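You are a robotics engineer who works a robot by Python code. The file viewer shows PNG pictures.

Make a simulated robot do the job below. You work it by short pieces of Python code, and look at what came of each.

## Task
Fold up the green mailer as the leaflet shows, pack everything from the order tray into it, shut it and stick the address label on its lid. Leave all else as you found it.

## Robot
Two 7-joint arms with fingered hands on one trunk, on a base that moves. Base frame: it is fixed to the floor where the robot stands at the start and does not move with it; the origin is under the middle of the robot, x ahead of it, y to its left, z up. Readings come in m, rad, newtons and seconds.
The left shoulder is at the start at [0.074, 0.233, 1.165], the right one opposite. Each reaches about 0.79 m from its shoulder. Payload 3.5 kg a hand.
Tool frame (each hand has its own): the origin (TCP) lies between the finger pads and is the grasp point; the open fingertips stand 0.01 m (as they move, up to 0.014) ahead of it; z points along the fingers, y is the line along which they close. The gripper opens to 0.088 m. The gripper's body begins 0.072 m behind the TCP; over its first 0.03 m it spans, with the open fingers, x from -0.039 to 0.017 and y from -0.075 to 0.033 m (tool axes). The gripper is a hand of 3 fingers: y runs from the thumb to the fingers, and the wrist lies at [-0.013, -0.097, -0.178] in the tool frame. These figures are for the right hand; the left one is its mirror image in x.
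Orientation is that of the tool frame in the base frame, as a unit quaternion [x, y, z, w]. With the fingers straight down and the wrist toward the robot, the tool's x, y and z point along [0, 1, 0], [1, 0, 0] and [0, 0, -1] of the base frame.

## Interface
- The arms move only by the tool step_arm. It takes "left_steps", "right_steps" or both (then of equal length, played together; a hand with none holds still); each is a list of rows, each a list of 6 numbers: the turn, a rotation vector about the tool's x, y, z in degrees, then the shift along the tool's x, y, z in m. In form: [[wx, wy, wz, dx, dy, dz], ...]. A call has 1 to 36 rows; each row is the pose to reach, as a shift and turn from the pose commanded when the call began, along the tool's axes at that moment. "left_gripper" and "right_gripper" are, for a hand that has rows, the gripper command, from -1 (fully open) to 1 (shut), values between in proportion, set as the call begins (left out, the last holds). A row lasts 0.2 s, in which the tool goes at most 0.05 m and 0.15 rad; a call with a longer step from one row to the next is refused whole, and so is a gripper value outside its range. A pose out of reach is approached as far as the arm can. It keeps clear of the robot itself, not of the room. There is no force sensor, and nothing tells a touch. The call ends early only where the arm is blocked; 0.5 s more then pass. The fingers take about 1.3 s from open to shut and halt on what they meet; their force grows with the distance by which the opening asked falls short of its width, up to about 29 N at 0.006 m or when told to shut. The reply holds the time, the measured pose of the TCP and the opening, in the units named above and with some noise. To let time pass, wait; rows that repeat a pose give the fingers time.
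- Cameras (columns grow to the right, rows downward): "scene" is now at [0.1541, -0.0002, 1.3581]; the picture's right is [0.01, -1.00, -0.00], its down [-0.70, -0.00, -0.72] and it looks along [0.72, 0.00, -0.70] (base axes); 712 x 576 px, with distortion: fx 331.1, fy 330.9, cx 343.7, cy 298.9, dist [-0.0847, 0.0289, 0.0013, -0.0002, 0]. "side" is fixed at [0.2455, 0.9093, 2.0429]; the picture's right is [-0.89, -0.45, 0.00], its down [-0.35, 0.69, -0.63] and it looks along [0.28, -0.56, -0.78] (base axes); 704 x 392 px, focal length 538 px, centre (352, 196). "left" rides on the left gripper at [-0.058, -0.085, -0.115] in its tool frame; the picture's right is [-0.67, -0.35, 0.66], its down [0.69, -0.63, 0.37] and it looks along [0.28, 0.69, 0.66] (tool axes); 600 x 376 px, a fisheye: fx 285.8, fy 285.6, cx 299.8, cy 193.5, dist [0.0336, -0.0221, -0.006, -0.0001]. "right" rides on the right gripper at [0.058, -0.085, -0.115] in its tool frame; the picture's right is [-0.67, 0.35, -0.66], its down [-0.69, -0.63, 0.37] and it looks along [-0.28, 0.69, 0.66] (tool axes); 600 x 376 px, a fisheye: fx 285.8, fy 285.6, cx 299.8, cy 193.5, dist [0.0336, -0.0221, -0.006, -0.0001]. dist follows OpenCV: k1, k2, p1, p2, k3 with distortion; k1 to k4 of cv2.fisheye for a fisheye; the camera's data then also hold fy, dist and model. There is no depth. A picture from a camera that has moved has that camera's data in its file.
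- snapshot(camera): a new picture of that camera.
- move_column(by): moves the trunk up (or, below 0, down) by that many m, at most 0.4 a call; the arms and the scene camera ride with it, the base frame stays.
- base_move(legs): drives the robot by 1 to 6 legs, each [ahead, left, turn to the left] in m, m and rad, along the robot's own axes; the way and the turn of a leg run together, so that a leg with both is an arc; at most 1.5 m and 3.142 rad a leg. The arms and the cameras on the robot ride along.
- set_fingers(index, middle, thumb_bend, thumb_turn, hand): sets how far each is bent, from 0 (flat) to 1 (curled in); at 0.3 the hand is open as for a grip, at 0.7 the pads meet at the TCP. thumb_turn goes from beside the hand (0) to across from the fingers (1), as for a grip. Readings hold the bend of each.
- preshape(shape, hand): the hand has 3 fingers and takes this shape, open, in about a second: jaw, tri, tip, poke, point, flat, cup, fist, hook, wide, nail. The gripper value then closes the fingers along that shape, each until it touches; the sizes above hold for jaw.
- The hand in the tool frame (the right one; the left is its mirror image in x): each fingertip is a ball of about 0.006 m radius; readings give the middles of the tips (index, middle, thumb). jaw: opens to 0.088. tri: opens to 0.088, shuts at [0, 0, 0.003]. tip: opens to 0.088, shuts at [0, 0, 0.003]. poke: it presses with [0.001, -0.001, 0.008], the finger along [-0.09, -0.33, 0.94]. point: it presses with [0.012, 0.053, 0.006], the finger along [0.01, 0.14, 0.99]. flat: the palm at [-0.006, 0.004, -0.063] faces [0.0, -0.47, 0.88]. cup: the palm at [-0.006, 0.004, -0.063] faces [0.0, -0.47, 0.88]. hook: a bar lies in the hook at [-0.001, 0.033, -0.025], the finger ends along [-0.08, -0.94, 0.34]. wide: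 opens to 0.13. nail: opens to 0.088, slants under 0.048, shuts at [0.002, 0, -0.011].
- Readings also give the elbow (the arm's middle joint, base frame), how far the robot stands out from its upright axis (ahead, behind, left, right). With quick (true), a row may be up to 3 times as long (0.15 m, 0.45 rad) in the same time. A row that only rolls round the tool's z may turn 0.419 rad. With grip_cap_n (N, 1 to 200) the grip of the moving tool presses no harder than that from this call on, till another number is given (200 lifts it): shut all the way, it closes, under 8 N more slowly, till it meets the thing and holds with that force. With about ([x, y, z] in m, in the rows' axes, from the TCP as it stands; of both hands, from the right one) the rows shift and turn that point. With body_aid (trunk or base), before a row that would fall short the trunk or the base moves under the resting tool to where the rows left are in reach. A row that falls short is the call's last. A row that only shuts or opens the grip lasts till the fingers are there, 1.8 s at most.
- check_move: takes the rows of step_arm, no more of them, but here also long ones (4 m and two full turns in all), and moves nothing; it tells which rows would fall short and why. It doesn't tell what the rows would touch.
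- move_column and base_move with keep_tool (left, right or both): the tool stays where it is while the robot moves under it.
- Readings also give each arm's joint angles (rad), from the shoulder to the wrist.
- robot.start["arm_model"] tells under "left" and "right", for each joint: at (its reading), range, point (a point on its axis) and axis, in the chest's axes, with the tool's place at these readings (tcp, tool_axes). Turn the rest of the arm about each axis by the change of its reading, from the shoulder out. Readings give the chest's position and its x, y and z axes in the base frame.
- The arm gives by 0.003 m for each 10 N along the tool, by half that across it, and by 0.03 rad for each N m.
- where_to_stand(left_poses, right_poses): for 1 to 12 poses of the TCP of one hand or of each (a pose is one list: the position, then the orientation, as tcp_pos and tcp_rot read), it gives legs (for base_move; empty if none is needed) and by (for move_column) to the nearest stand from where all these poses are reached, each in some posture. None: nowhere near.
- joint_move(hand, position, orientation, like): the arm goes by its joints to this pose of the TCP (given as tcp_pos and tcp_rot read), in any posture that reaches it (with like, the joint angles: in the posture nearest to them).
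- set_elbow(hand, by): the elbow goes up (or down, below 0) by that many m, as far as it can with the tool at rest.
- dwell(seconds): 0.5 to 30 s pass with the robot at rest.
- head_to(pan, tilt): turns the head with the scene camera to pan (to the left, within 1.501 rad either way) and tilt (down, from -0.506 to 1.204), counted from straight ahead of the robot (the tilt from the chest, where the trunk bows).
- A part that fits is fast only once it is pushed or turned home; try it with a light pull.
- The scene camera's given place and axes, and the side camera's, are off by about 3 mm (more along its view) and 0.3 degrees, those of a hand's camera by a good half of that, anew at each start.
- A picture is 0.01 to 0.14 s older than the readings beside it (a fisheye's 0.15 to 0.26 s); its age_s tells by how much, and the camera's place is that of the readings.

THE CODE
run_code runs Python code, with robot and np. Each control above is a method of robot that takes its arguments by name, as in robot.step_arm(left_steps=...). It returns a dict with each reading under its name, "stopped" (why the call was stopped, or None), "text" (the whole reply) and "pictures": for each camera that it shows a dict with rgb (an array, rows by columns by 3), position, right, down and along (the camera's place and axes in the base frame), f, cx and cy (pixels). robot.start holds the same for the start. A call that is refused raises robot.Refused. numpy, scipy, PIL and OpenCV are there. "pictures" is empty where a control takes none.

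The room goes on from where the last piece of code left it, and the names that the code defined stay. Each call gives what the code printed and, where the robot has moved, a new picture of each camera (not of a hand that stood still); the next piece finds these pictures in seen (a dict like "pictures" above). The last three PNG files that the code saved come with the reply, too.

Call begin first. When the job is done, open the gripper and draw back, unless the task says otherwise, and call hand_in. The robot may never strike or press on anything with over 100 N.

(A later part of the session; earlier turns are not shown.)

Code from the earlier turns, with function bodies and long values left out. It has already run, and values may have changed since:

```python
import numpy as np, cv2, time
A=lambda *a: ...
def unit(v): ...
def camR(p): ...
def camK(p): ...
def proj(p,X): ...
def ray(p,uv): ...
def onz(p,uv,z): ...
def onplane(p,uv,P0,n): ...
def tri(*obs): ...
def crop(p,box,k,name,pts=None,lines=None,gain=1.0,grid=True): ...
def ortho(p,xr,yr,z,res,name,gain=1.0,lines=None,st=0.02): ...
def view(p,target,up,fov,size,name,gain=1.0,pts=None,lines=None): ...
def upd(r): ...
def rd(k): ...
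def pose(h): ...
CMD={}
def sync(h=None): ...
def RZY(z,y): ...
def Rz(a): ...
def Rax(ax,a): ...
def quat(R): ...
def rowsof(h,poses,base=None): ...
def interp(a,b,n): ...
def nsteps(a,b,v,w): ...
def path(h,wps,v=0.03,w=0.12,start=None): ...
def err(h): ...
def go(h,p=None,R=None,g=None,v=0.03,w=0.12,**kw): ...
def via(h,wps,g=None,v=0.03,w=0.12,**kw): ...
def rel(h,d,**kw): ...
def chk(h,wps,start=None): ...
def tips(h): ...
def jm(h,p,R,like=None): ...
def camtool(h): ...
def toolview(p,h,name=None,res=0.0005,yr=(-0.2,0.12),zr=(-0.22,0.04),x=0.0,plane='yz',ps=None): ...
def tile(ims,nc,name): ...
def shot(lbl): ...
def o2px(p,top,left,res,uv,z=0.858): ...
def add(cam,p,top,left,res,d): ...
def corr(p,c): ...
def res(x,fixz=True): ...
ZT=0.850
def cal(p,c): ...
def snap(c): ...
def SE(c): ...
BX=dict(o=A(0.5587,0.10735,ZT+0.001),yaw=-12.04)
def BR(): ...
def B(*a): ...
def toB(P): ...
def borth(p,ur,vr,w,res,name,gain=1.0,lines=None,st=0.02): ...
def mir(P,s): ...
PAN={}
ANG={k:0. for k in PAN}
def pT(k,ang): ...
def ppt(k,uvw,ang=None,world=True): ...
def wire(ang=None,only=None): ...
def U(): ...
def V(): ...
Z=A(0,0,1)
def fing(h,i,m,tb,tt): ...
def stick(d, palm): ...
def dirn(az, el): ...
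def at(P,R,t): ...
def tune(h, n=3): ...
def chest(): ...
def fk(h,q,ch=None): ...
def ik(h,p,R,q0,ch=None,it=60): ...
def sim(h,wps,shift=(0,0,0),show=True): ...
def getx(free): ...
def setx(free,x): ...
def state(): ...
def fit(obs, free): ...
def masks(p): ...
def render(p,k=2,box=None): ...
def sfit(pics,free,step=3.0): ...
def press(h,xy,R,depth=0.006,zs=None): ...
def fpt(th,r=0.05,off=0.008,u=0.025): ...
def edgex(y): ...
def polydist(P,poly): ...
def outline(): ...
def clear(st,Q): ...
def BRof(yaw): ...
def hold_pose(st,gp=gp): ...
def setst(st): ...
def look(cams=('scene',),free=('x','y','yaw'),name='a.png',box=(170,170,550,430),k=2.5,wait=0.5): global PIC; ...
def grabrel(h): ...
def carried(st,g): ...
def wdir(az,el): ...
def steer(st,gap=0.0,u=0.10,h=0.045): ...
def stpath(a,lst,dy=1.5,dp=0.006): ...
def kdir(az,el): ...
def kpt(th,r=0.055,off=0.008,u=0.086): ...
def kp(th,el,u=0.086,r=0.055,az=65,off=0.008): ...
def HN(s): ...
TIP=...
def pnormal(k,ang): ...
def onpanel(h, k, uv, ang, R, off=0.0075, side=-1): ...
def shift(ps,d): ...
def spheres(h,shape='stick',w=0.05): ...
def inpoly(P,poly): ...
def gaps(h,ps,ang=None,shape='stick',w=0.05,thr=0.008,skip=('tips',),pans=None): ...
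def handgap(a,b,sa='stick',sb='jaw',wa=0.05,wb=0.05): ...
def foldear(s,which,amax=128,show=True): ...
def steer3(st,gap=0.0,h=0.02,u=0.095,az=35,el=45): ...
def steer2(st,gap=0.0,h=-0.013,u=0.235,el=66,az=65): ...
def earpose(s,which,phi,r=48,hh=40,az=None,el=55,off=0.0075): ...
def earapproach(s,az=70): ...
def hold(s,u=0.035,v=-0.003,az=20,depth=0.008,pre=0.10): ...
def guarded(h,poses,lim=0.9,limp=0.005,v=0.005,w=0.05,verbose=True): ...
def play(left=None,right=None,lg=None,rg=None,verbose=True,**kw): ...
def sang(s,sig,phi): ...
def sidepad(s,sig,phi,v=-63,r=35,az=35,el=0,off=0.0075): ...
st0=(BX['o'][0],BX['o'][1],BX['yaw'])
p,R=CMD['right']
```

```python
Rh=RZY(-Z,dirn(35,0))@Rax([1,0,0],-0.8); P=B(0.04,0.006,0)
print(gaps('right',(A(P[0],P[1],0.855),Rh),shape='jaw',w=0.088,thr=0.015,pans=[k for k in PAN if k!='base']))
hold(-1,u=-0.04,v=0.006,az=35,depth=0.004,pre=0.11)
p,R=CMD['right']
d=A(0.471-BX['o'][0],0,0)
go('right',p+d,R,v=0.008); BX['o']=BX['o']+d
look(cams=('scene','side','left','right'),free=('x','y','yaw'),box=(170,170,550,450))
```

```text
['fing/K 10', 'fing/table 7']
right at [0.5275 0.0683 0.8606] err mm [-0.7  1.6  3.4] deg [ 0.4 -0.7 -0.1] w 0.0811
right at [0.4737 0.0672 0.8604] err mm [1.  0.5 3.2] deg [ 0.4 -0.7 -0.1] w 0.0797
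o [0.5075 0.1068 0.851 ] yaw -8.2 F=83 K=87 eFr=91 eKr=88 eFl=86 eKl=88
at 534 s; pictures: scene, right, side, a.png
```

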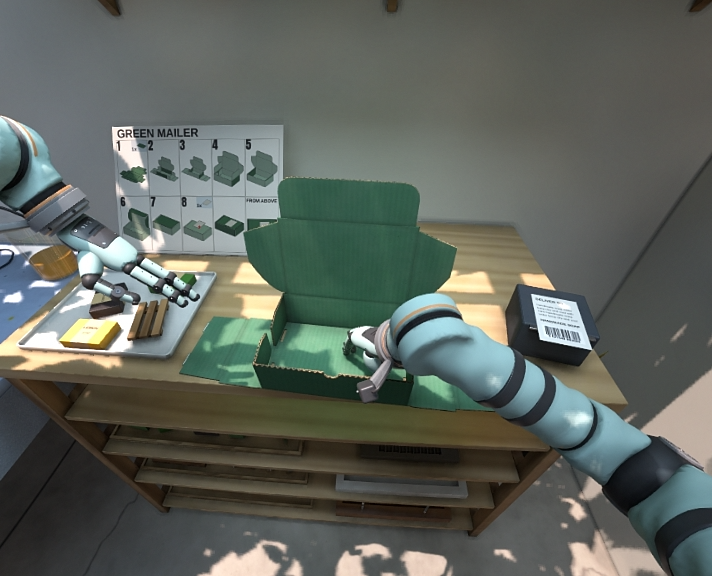

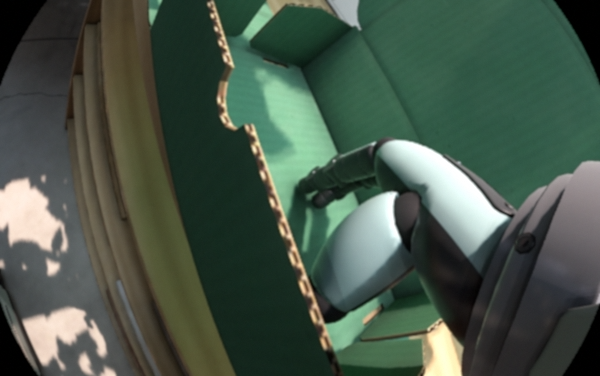

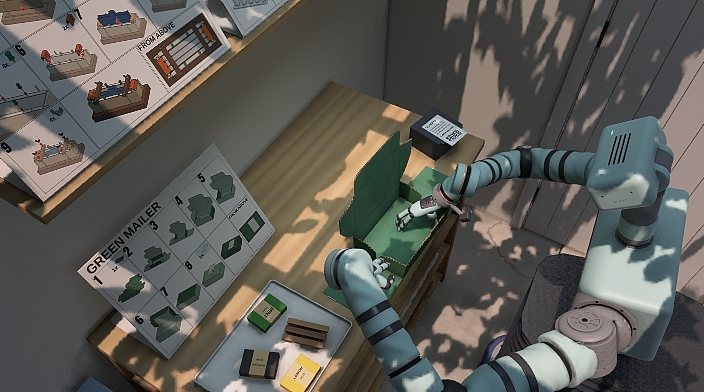

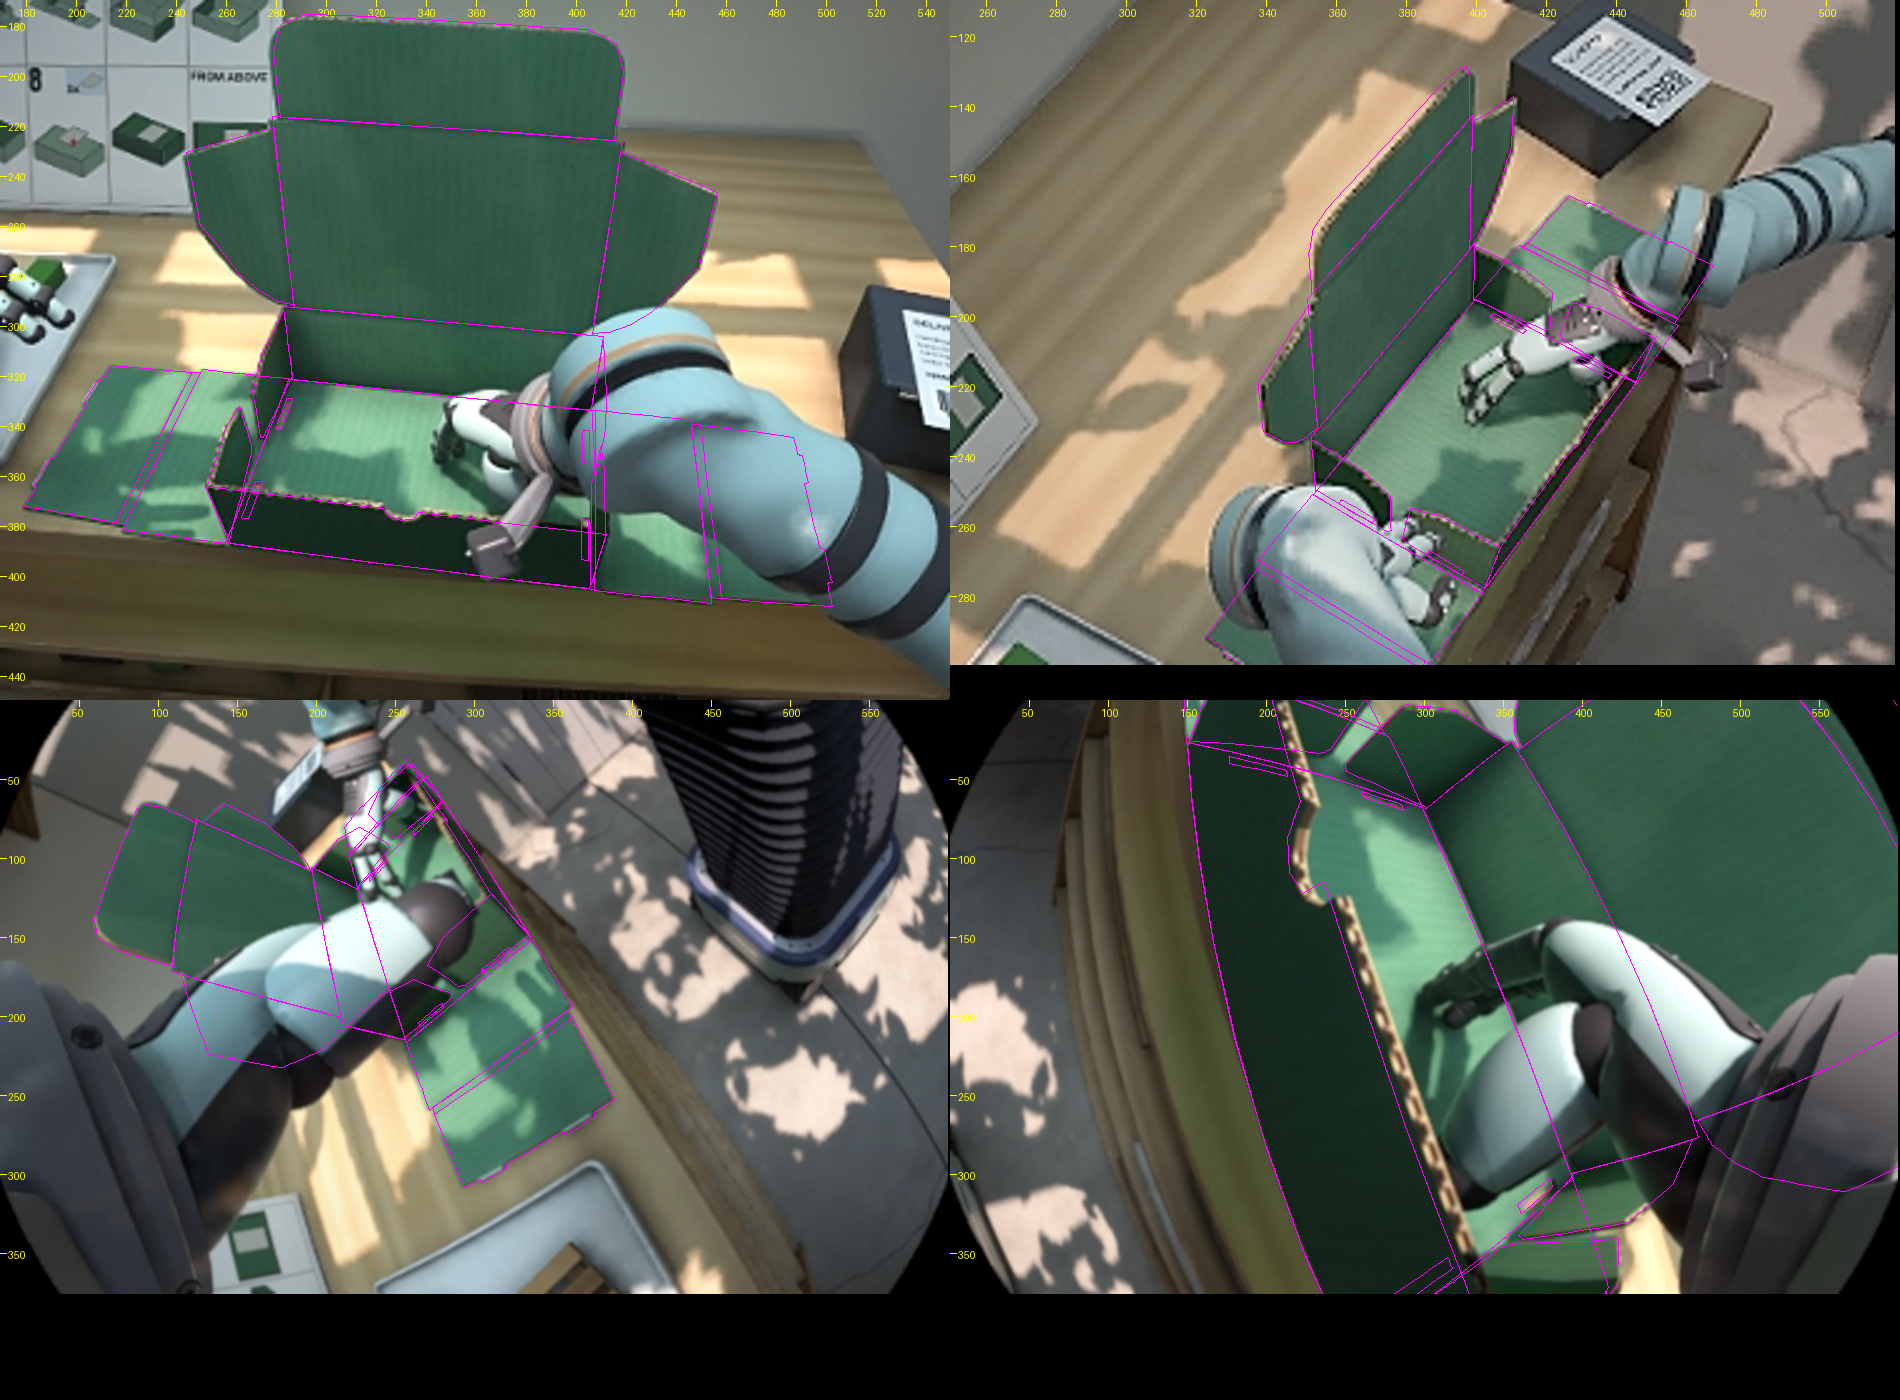

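```python
def drag_pose(h,st,u=0.0,tilt=10,lift=0.003,gap=0.0,wall=-1):
    # open jaw inside the box, thumb tip and nearest fingertip both at the foot of the front (wall=-1) or back (+1) wall
    Rb=BRof(st[2]); s=1 if h=='right' else -1
    T=A(rd(h+'_fingertips'))
    R=RZY(-Z*np.cos(np.radians(tilt))+wall*Rb[:,1]*np.sin(np.radians(tilt)),-s*Rb[:,0])
    for it in range(3):
        Q=T@R.T@Rb; f=np.argmax(wall*Q[:2,1]); d=Q[f]-Q[2]
        a=np.degrees(np.arctan(d[1]/d[0])); R=Rz(-a)@R
    Q=T@R.T@Rb
    P=A(u,wall*(0.0735-0.006-gap)-Q[2,1],0.001+0.0075+lift-Q[:,2].min())
    return (A(st[0],st[1],ZT+0.001)+Rb@P,R)
def cur(): return (BX['o'][0],BX['o'][1],BX['yaw'])
p,R=CMD['right']
go('right',p+Z*0.009+V()*0.015,R,v=0.006)
a=drag_pose('right',cur(),gap=0.015); 
print(gaps('right',drag_pose('right',cur()),shape='jaw',w=0.088,thr=0.015,pans=[k for k in PAN if k!='base']))
tgt=(0.478,0.107,-2.0)
mid=(B(0,-0.005,0.016),a[1])
print(chk('right',[mid,a,drag_pose('right',tgt)]))
sim('right',[mid,a,drag_pose('right',tgt)])
```

```text
right at [0.4876 0.0662 0.8669] err mm [0.  1.6 0.7] deg [ 0.3 -0.1 -0.1] w 0.0858
['fing/F 3']
every row is in reach
right fingertips at the last pose, as now bent (base frame): [[0.412, 0.159, 0.865], [0.426, 0.159, 0.862], [0.41, 0.059, 0.865]]
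 q [ 1.24  0.43 -0.61  1.29  1.91 -1.7   0.03] miss 0.000 margin 0.83 elbow [ 0.32 -0.18  0.97]
 q [ 1.17  0.47 -0.65  1.52  1.88 -1.68  0.17] miss 0.000 margin 0.88 elbow [ 0.31 -0.2   0.95]
 q [ 1.12  0.52 -0.67  1.69  1.94 -1.71  0.2 ] miss 0.000 margin 0.83 elbow [ 0.3  -0.21  0.94]
at 537 s; pictures: scene, right, side
```

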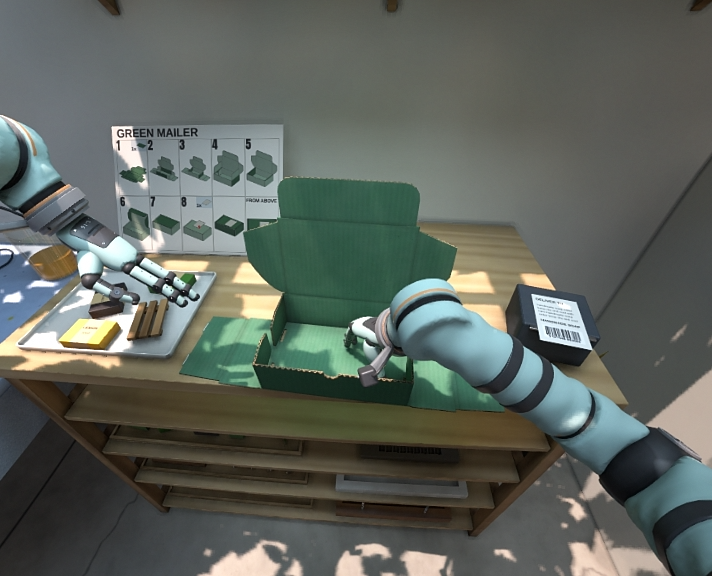

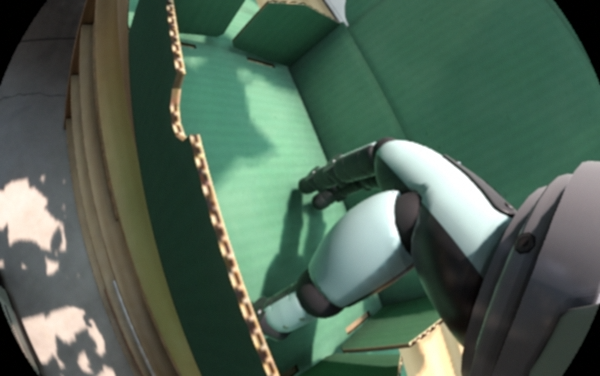

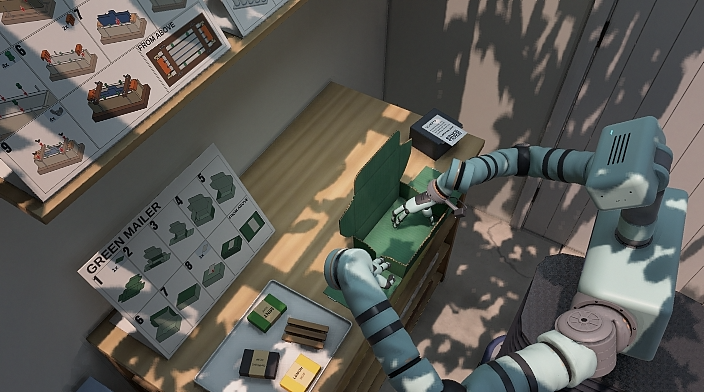

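```python
tgt=(0.484,0.107,-2.0)
via('right',[mid,a],v=0.02,w=0.1)
P=path('right',[drag_pose('right',st) for st in stpath(cur(),[tgt],dy=1.0,dp=0.004)],v=0.005)
play(right=P); setst(tgt)
look(cams=('scene','side','left','right'),free=('x','y','yaw'),box=(170,170,550,450))
```

```text
right at [0.4577 0.1148 0.8646] err mm [-1.   1.  -1.9] deg [ 0.1  0.1 -0.3] w 0.0858
right at [0.4209 0.1096 0.8669] err mm [1.2 0.4 0.4] deg [ 0.2 -0.   0. ] w 0.088
o [0.4841 0.1061 0.851 ] yaw -3.1 F=83 K=87 eFr=91 eKr=88 eFl=86 eKl=88
at 542 s; pictures: scene, right, side, a.png
```

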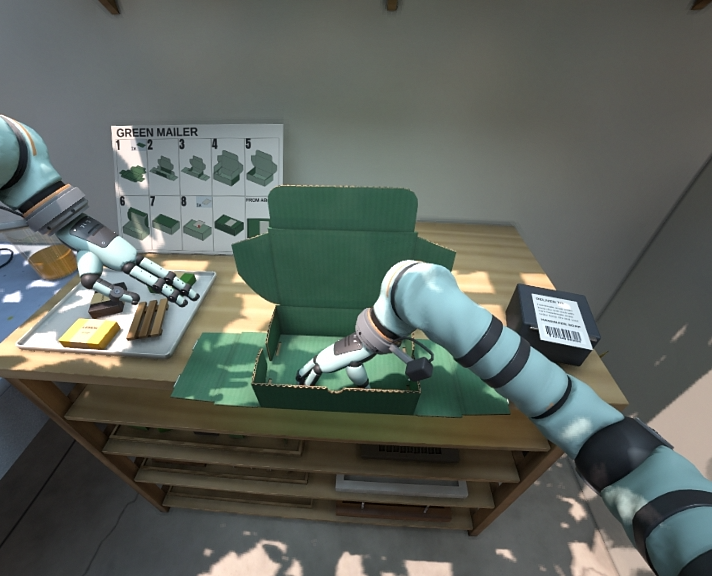

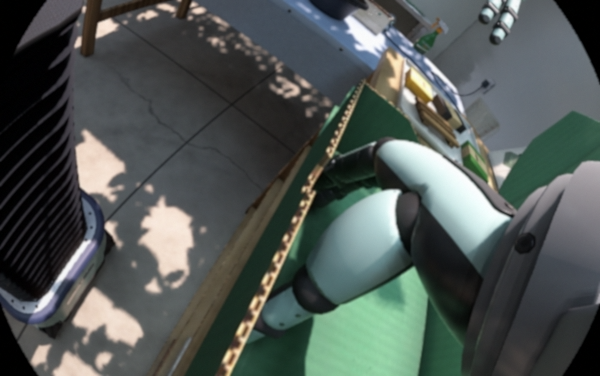

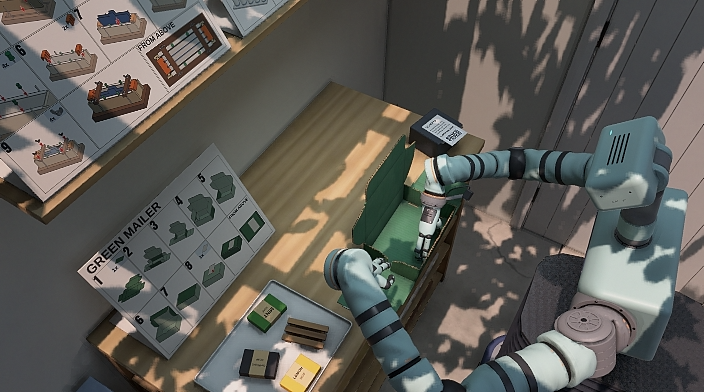

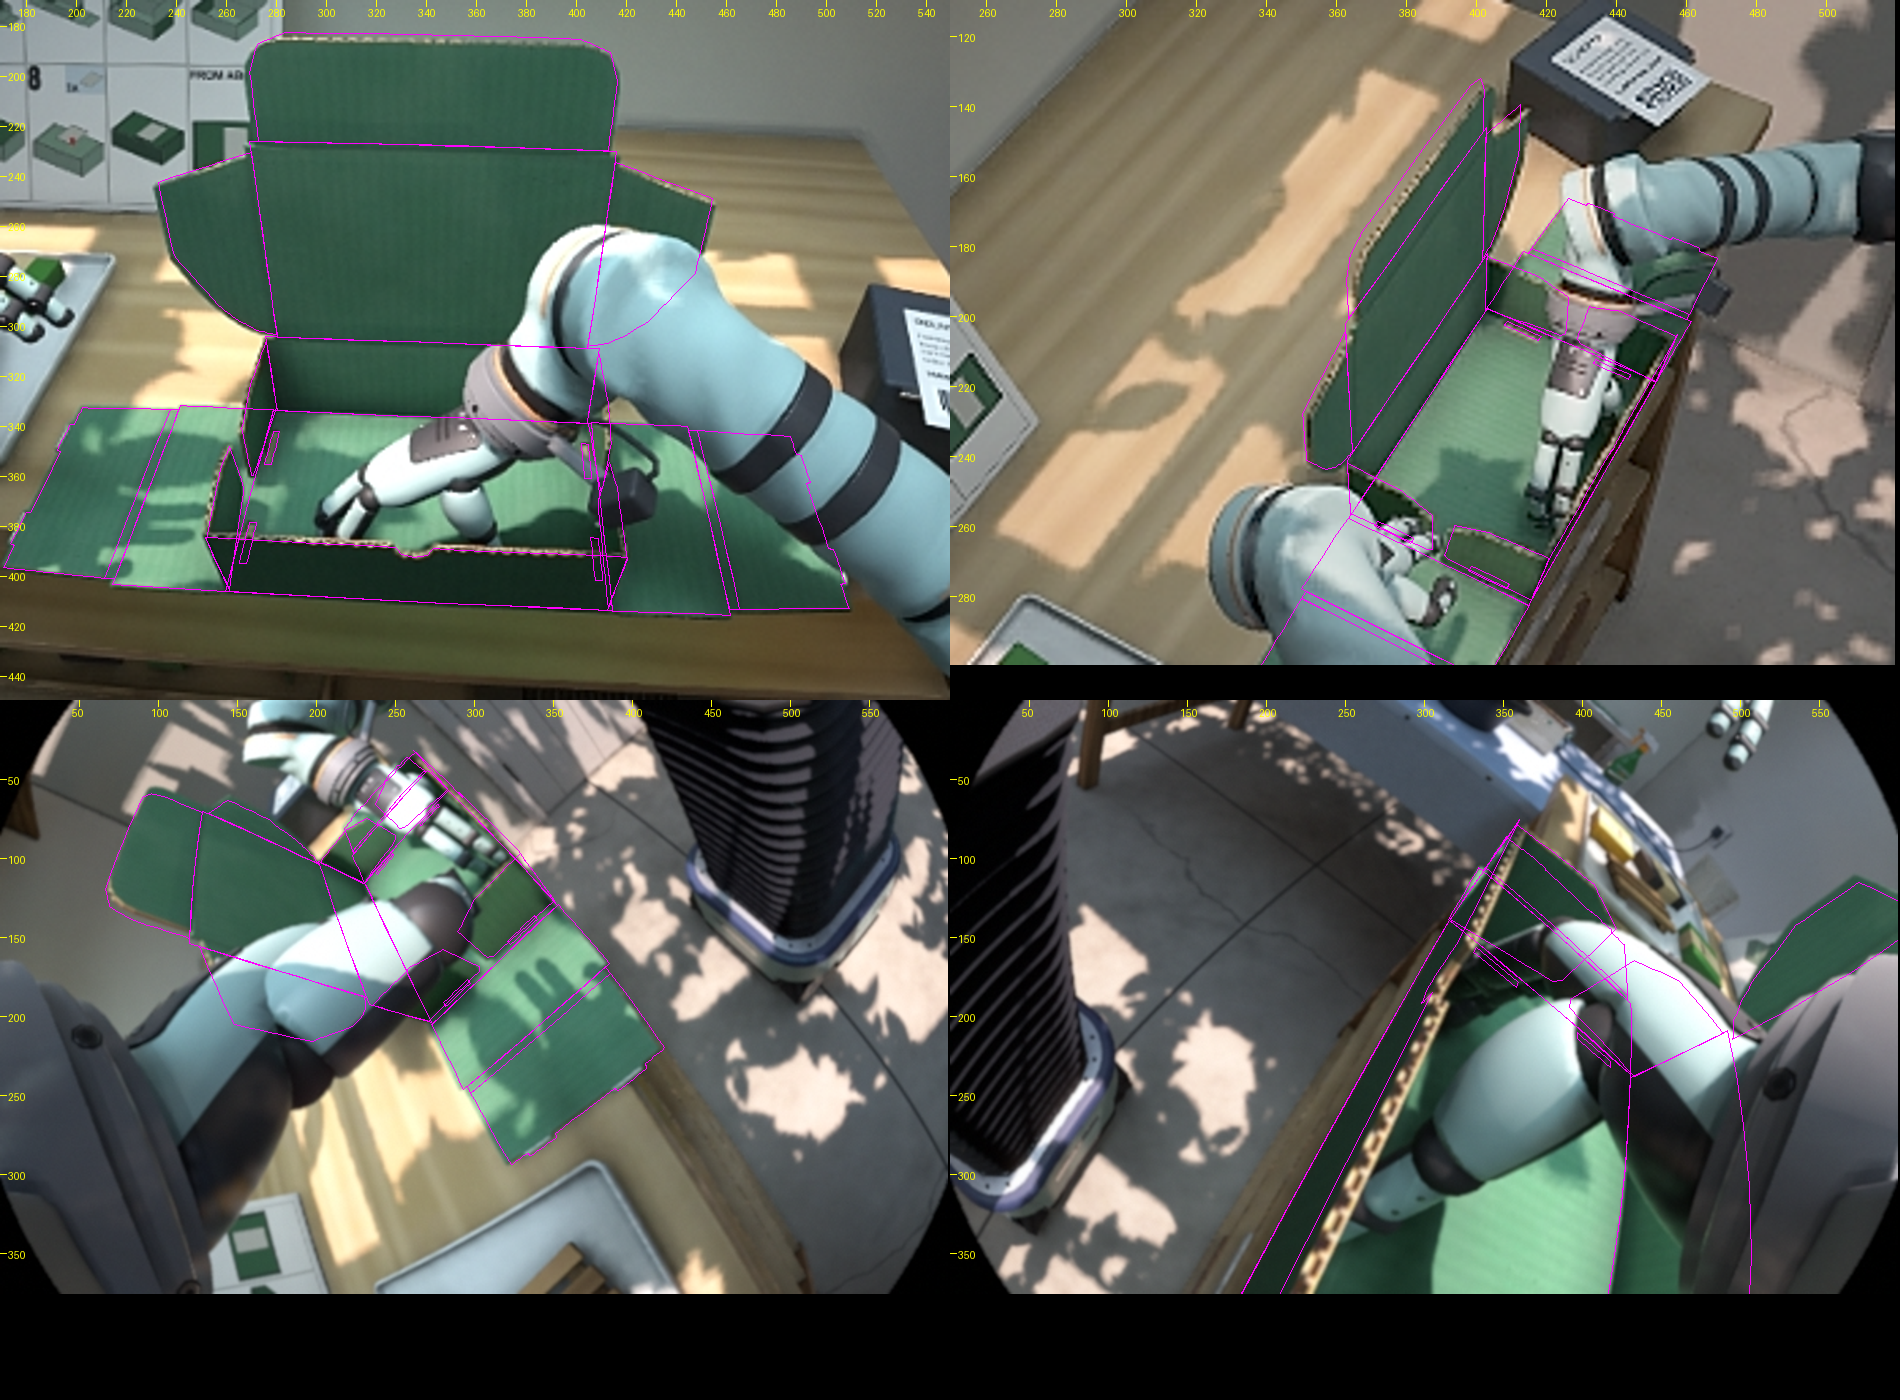

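```python
p,R=CMD['right']
go('right',p+V()*0.02+Z*0.004,R,v=0.008,verbose=False)
Rh=RZY(-Z,dirn(45,0))@Rax([1,0,0],-0.8)
via('right',[(B(0.0,-0.002,0.018),R),(B(0.035,0.008,0.018),Rh)],v=0.02,w=0.1,verbose=False)
hold(-1,u=-0.035,v=0.008,az=45,depth=0.007,pre=0)
look(cams=('scene','left','right'),free=('x','y','yaw','K'),box=(170,170,550,450))
print('overhang',[round(edgex(q[1])-q[0],3) for q in B(A([[-.2275,-.07,0],[-.116,-.0745,0]]))])
def underpose(s,u=215,az=25,el=0,drop=0.012,tgap=0.005):
    h=HN(s); R=stick(dirn(s*az,el),-Z); T=TIP[h]@R.T; i=np.argmax(T[:,0])
    P=B(s*u/1000,-0.06,0); P[0]=edgex(P[1])-0.0075-tgap; P[2]=ZT-0.0075-drop
    return at(P,R,TIP[h][i]),i
w0,i=underpose(-1); print(i,toB(w0[0]+TIP['left']@w0[1].T), gaps('left',w0,skip=(),thr=0.02))
pre=shift(w0,(-0.04,0,0)); up=shift(pre,(0,0,0.15))
print(chk('left',[up,pre,w0])); sim('left',[up,pre,w0])
```

```text
right at [0.4898 0.071  0.8603] err mm [-0.4  0.3  6.1] deg [ 0.5 -0.6  0.1] w 0.0872
o [0.4847 0.1074 0.851 ] yaw -3.5 F=83 K=87 eFr=91 eKr=88 eFl=86 eKl=88
overhang [np.float64(0.019), np.float64(0.025)]
1 [[-0.2013 -0.0788 -0.0243]
 [-0.2148 -0.0631 -0.0205]] ['tips/Rl 20', 'tips/Il 15', 'tips/table 6']
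left hand would fall short: row 2, 3 (row 2: joint 1, 2 at its end (1 is at the shoulder); short by 0.091 m and 0.0 rad; another posture of the arm reaches the last pose; with body_aid the robot looks for a place from which the rows are in reach)
left fingertips at the last pose, as now bent (base frame): [[0.417, 0.313, 0.828], [0.435, 0.325, 0.831], [0.365, 0.316, 0.81]]
 q [-0.88  2.12  0.24  2.49  1.69  1.16 -0.91] miss 0.000 margin 0.02 elbow [0.11 0.61 1.19]
 q [-1.15  2.57  0.39  2.16  1.3   2.   -1.16] miss 0.209 margin 0.00 elbow [0.22 0.54 1.18]
 q [-1.15  2.57  0.41  2.06  1.43  1.89 -1.  ] miss 0.198 margin 0.00 elbow [0.22 0.54 1.18]
at 548 s; pictures: scene, right, side, a.png
```

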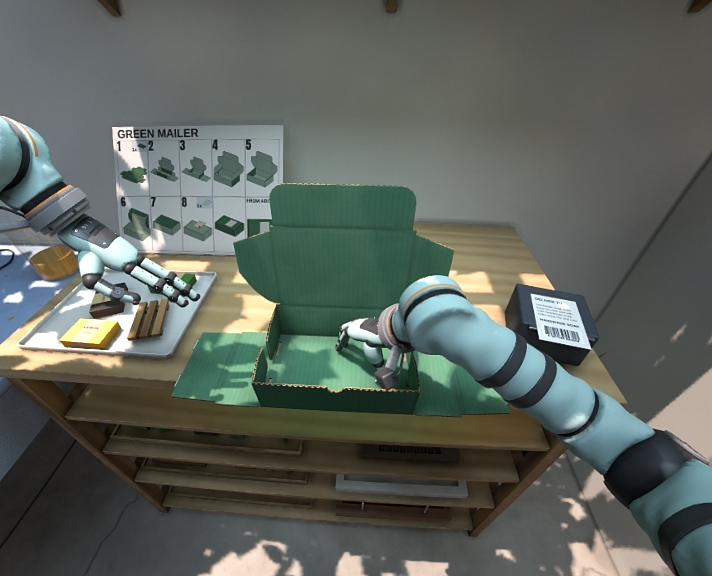

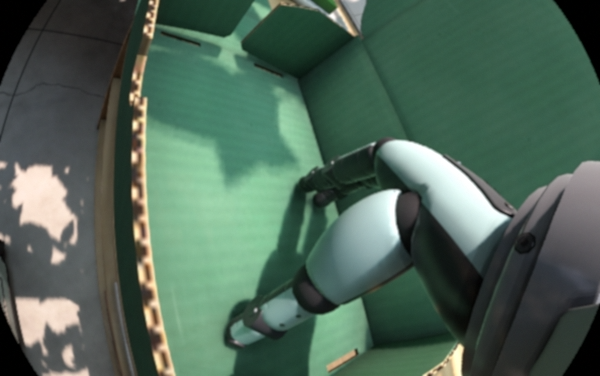

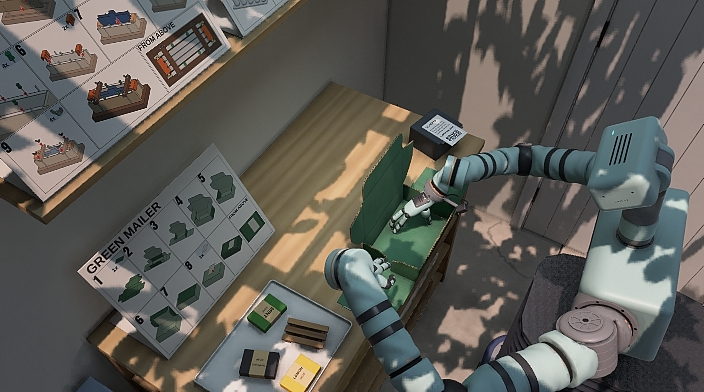

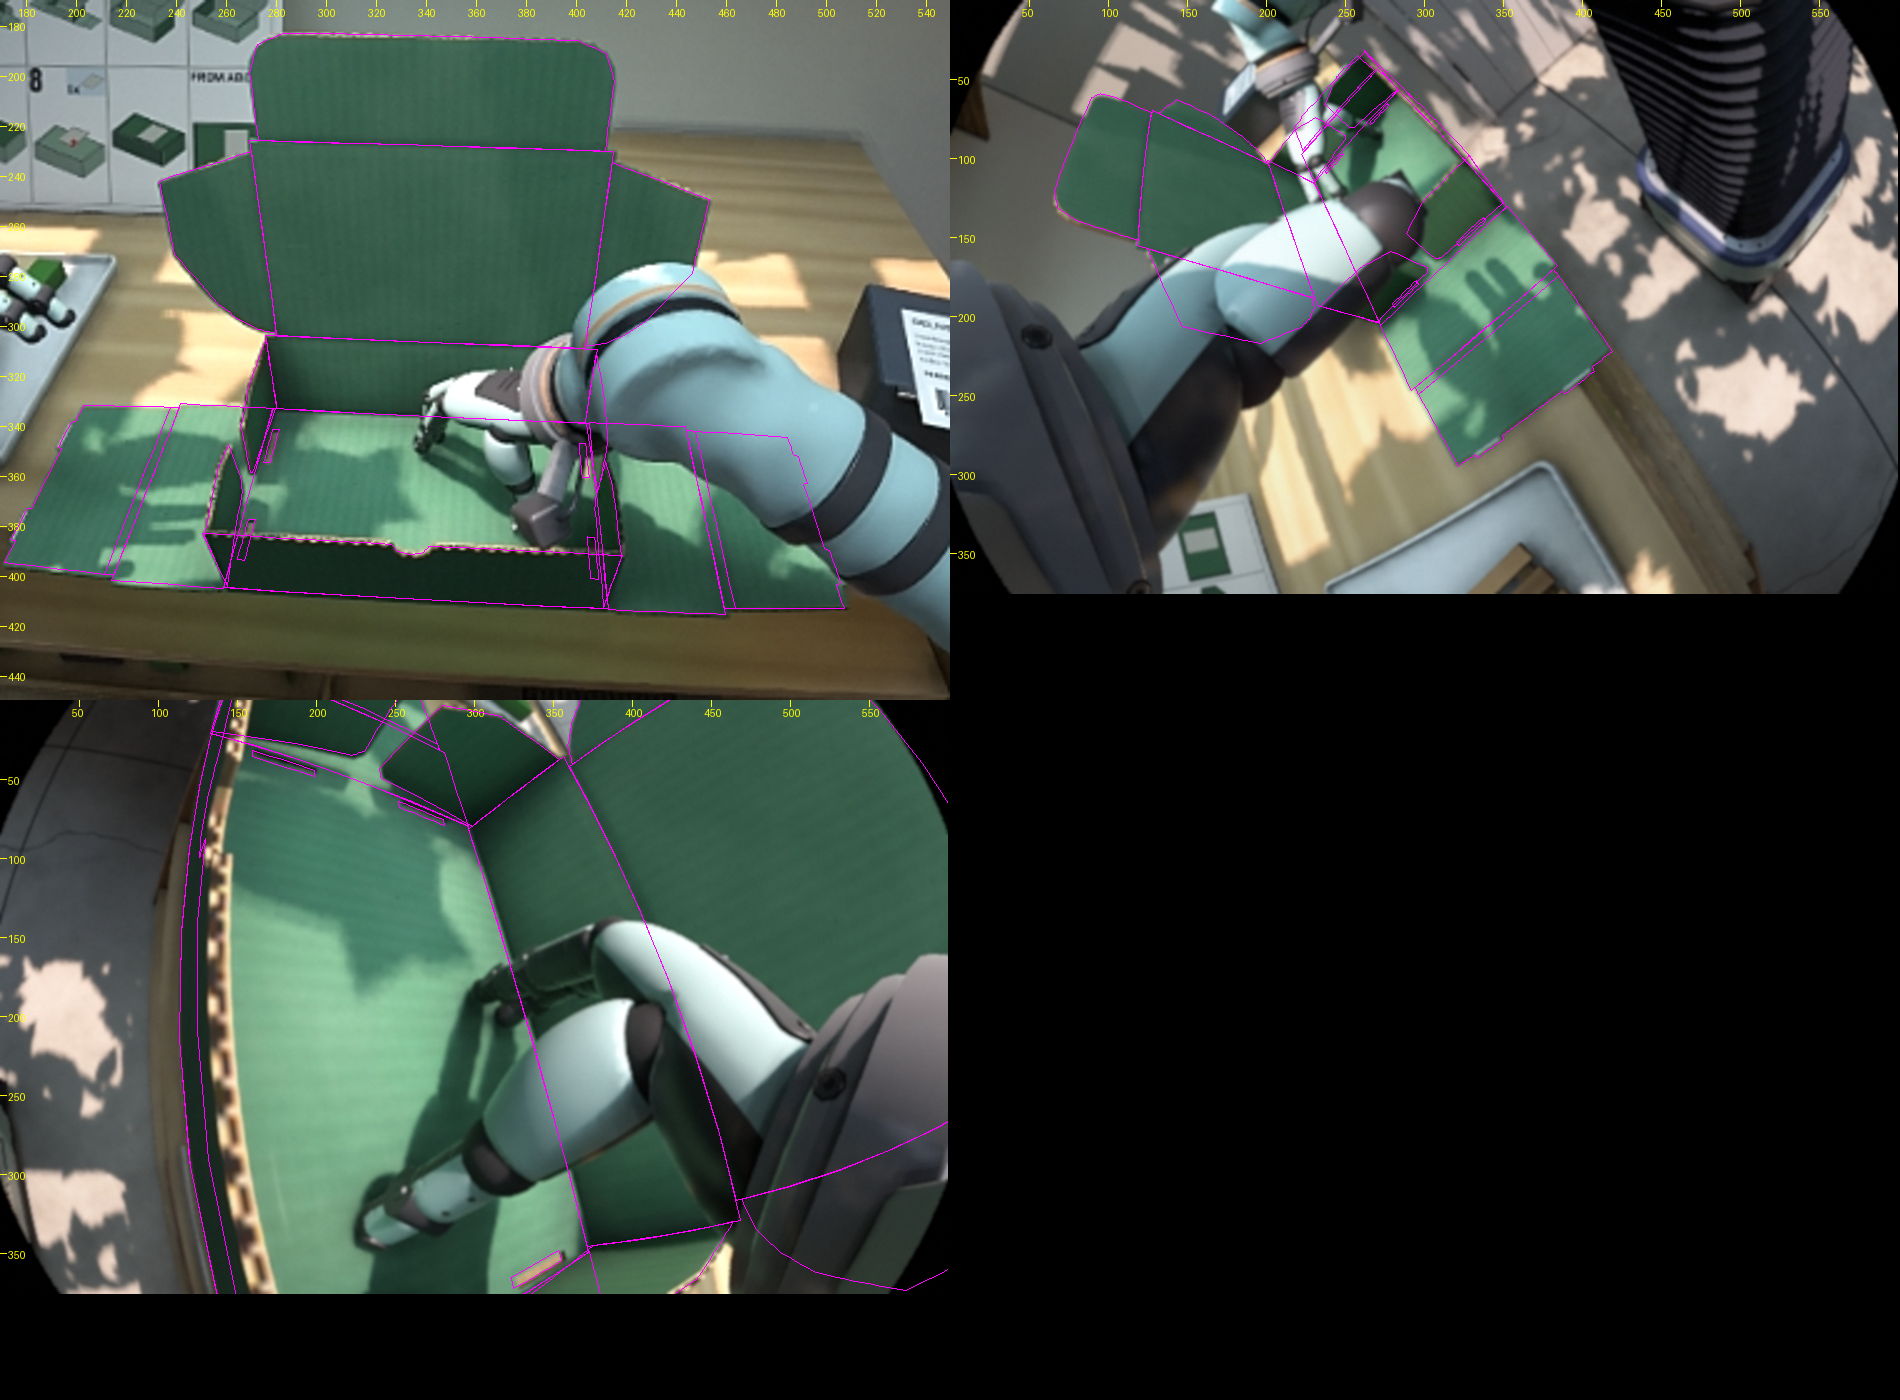

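```python
print(CMD['left'][0],rd('left_joint angles'),rd('left_elbow'))
def padat(h,P,az,el): 
    R=stick(wdir(az,el),-Z); return at(P,R,TIP[h].mean(0))
W1=padat('left',(0.44,0.38,0.97),-65,25)
W2=padat('left',(0.39,0.36,0.89),-50,8)
w0,i=underpose(-1,az=35); pre=shift(w0,(-0.035,0,0))
print(chk('left',[W1,W2,pre,w0])); sim('left',[W1,W2,pre,w0])
for ps in path('left',[W1,W2,pre,w0],v=0.04): 
    g=gaps('left',ps,skip=(),thr=0.02)
    if g: print(g)
```

```text
[0.4721 0.3894 1.0121] [1.386, 1.293, -0.75, 1.52, 2.649, -1.988, -0.291] [0.2333, 0.5713, 1.1138]
every row is in reach
left fingertips at the last pose, as now bent (base frame): [[0.416, 0.316, 0.828], [0.435, 0.325, 0.831], [0.364, 0.328, 0.81]]
 q [ 0.22  1.47  0.02  1.78  2.65 -1.19 -0.78] miss 0.000 margin 0.22 elbow [0.07 0.64 1.05]
 q [-0.21  0.97  0.18  2.03  2.33 -0.81 -1.04] miss 0.000 margin 0.48 elbow [-0.04  0.59  0.93]
 q [-0.23  0.59  0.03  2.01  2.12 -0.61 -1.29] miss 0.000 margin 0.50 elbow [-0.07  0.51  0.85]
 q [-0.12  0.62 -0.01  1.94  2.09 -0.58 -1.24] miss 0.000 margin 0.58 elbow [-0.04  0.52  0.84]
['tips/Il 15', 'tips/table 6']
at 548 s; pictures: scene, side
```

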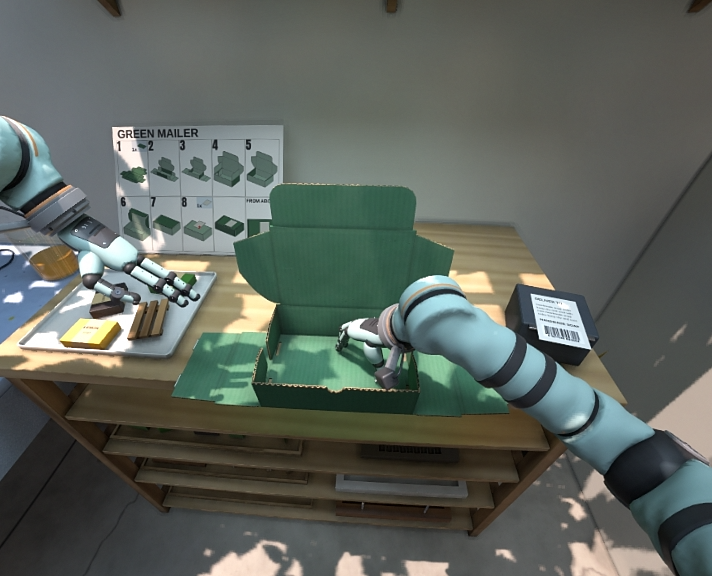

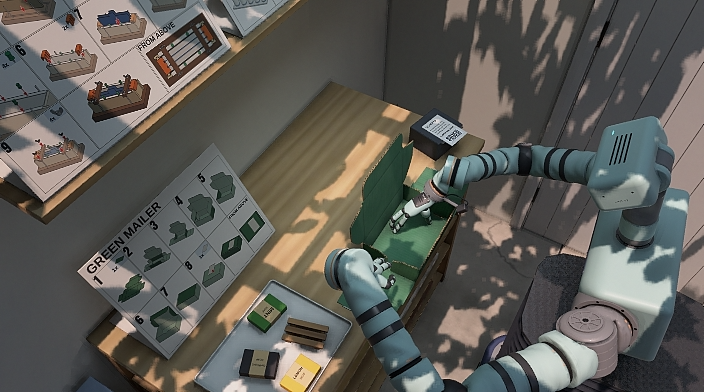

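```python
via('left',[W1,W2,pre],v=0.035)
tune('left',2)
go('left',*w0,v=0.008)
go('left',*shift(w0,Z*0.033),v=0.006)
ANG.update(sang(-1,9,4))
look(cams=('scene','side','left','right'),free=(),box=(150,250,400,440),k=3.8)
```

```text
left at [0.3552 0.35   0.7553] err mm [ 0.2 -0.4 -0.8] deg [ 0.1  0.  -0. ] w 0.0399
tune left [-0.4  0.2  1.2] [ 0.1   0.05 -0.04]
left at [0.3892 0.3502 0.7545] err mm [-0.8 -0.2 -1.6] deg [ 0.1  0.  -0. ] w 0.0402
left at [0.3904 0.3513 0.7865] err mm [ 0.4  0.9 -2.6] deg [ 0.1  0.1 -0.1] w 0.0403
at 557 s; pictures: scene, right, left, side, a.png
```

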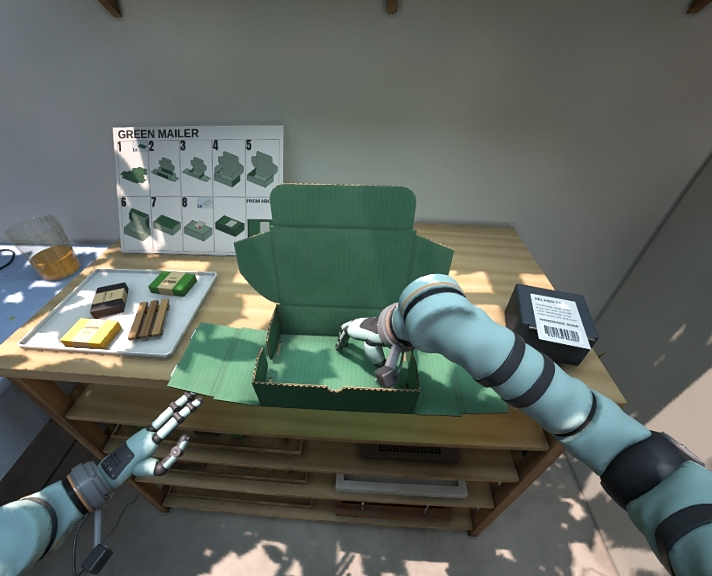

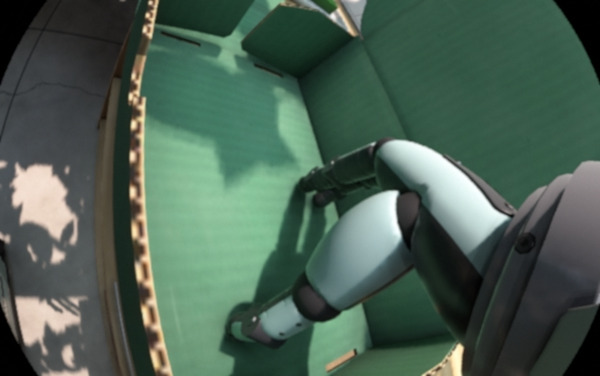

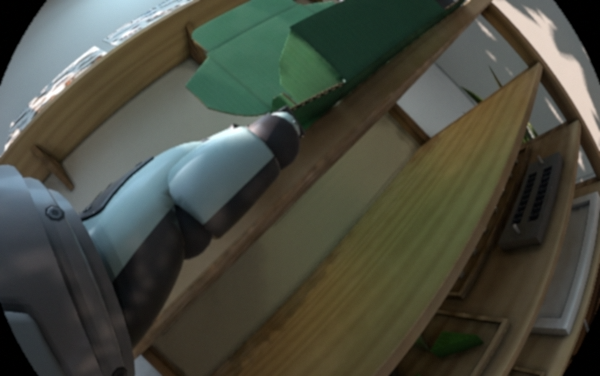

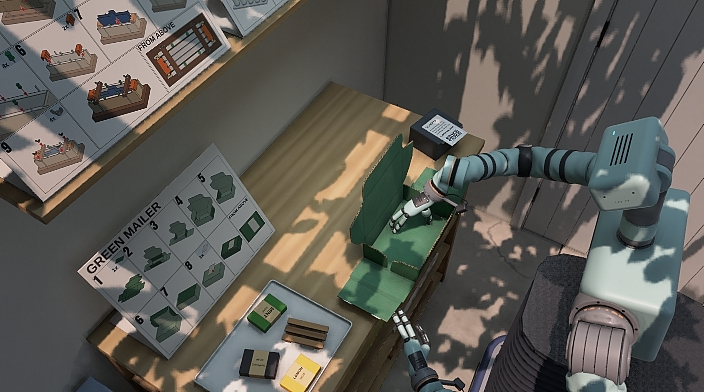

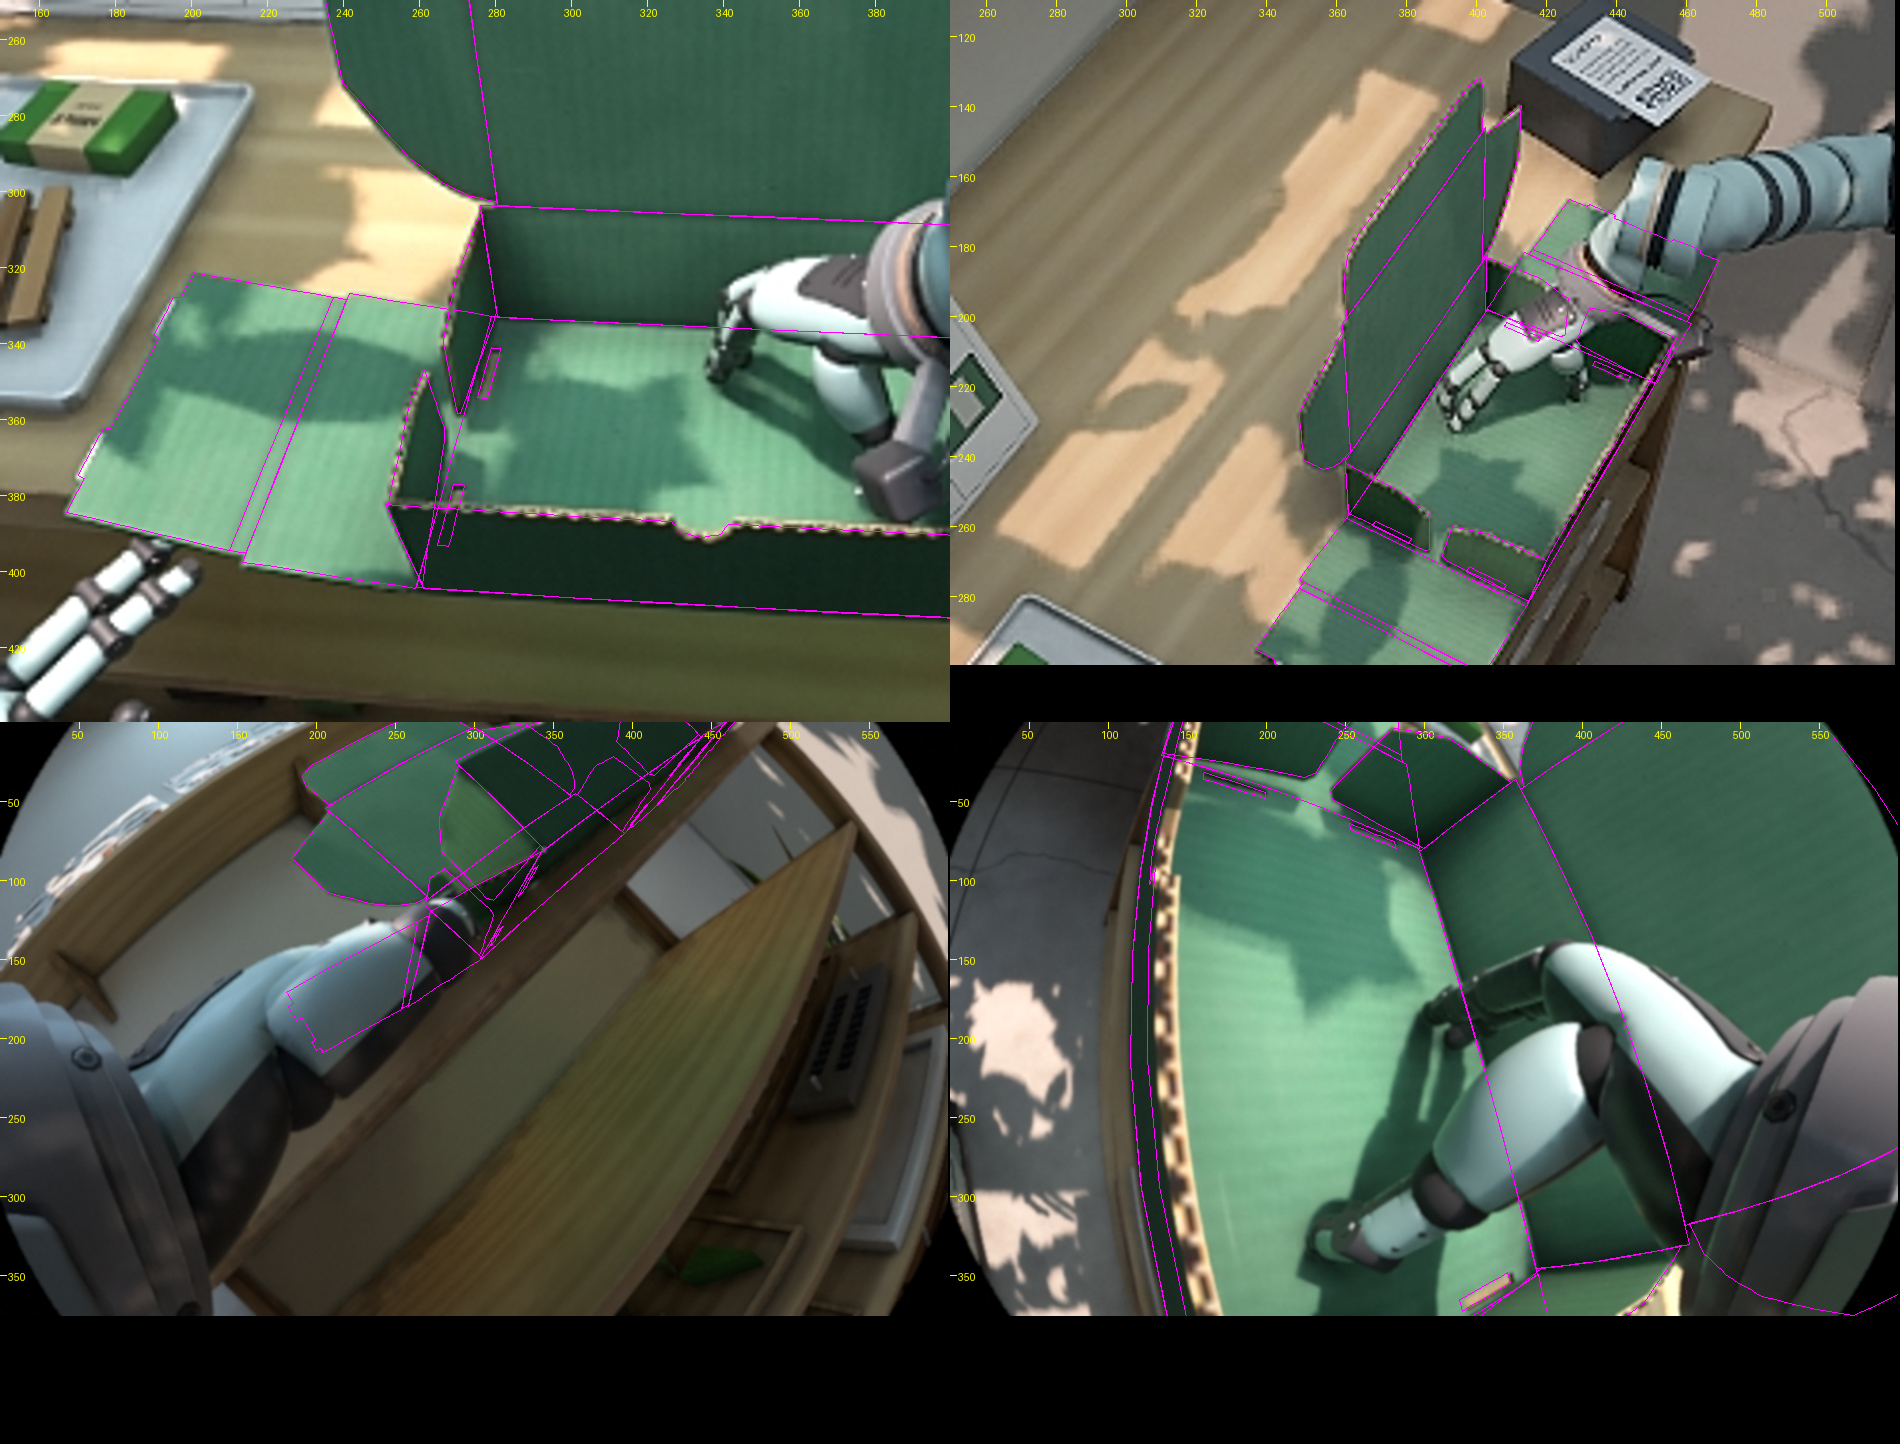

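```python
print(rd('right_bend'),rd('right_fingertips'),err('right'))
p,R=CMD['left']
print(toB(tips('left')))
W=[(p+V()*0.02+Z*0.003,R)]+[sidepad(-1,sg,0.5*sg,v=-48+min(sg-15,20)*0.5,r=20+min(sg-15,30)*0.4,az=35+(sg-15)*0.35,el=(sg-15)*0.2) for sg in range(15,56,5)]
for w,sg in zip(W[1:],range(15,56,5)): print(sg,gaps('left',w,sang(-1,sg,sg/2),thr=0.006))
print(chk('left',W))
via('left',W,v=0.008,w=0.06)
ANG.update(sang(-1,55,27))
look(cams=('scene','side','left','right'),free=('x','y','yaw','Sl','Il'),box=(150,250,400,440),k=3.8)
```

```text
[0.3, 0.3, 0.38, 0.97] [[0.0045, 0.0501, 0.0026], [-0.0089, 0.0501, 0.0028], [0.0006, -0.0481, 0.0002]] (array([-0.0004,  0.0009,  0.0064]), array([ 0.4512, -0.8495,  0.2077]))
[[-0.205  -0.0803  0.0084]
 [-0.2156 -0.0612  0.0113]
 [-0.2138 -0.1318 -0.0103]]
15 ['index/Il 2']
20 ['index/Il 3']
25 ['index/Il 4']
30 ['index/Il 5']
35 ['index/Il 5']
40 []
45 []
50 []
55 []
every row is in reach
left fingertips at the last pose, as now bent (base frame): [[0.446, 0.28, 0.944], [0.468, 0.284, 0.948], [0.398, 0.305, 0.933]]
left at [0.4236 0.3292 0.8781] err mm [-0.4  2.3 -1.3] deg [-0.5 -0.1 -0. ] w 0.0417
o [0.4944 0.1082 0.851 ] yaw -9.4 F=83 K=87 eFr=91 eKr=88 eFl=86 eKl=88 Sl=56 Rl=14 Il=14
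at 564 s; pictures: scene, left, side, a.png
```

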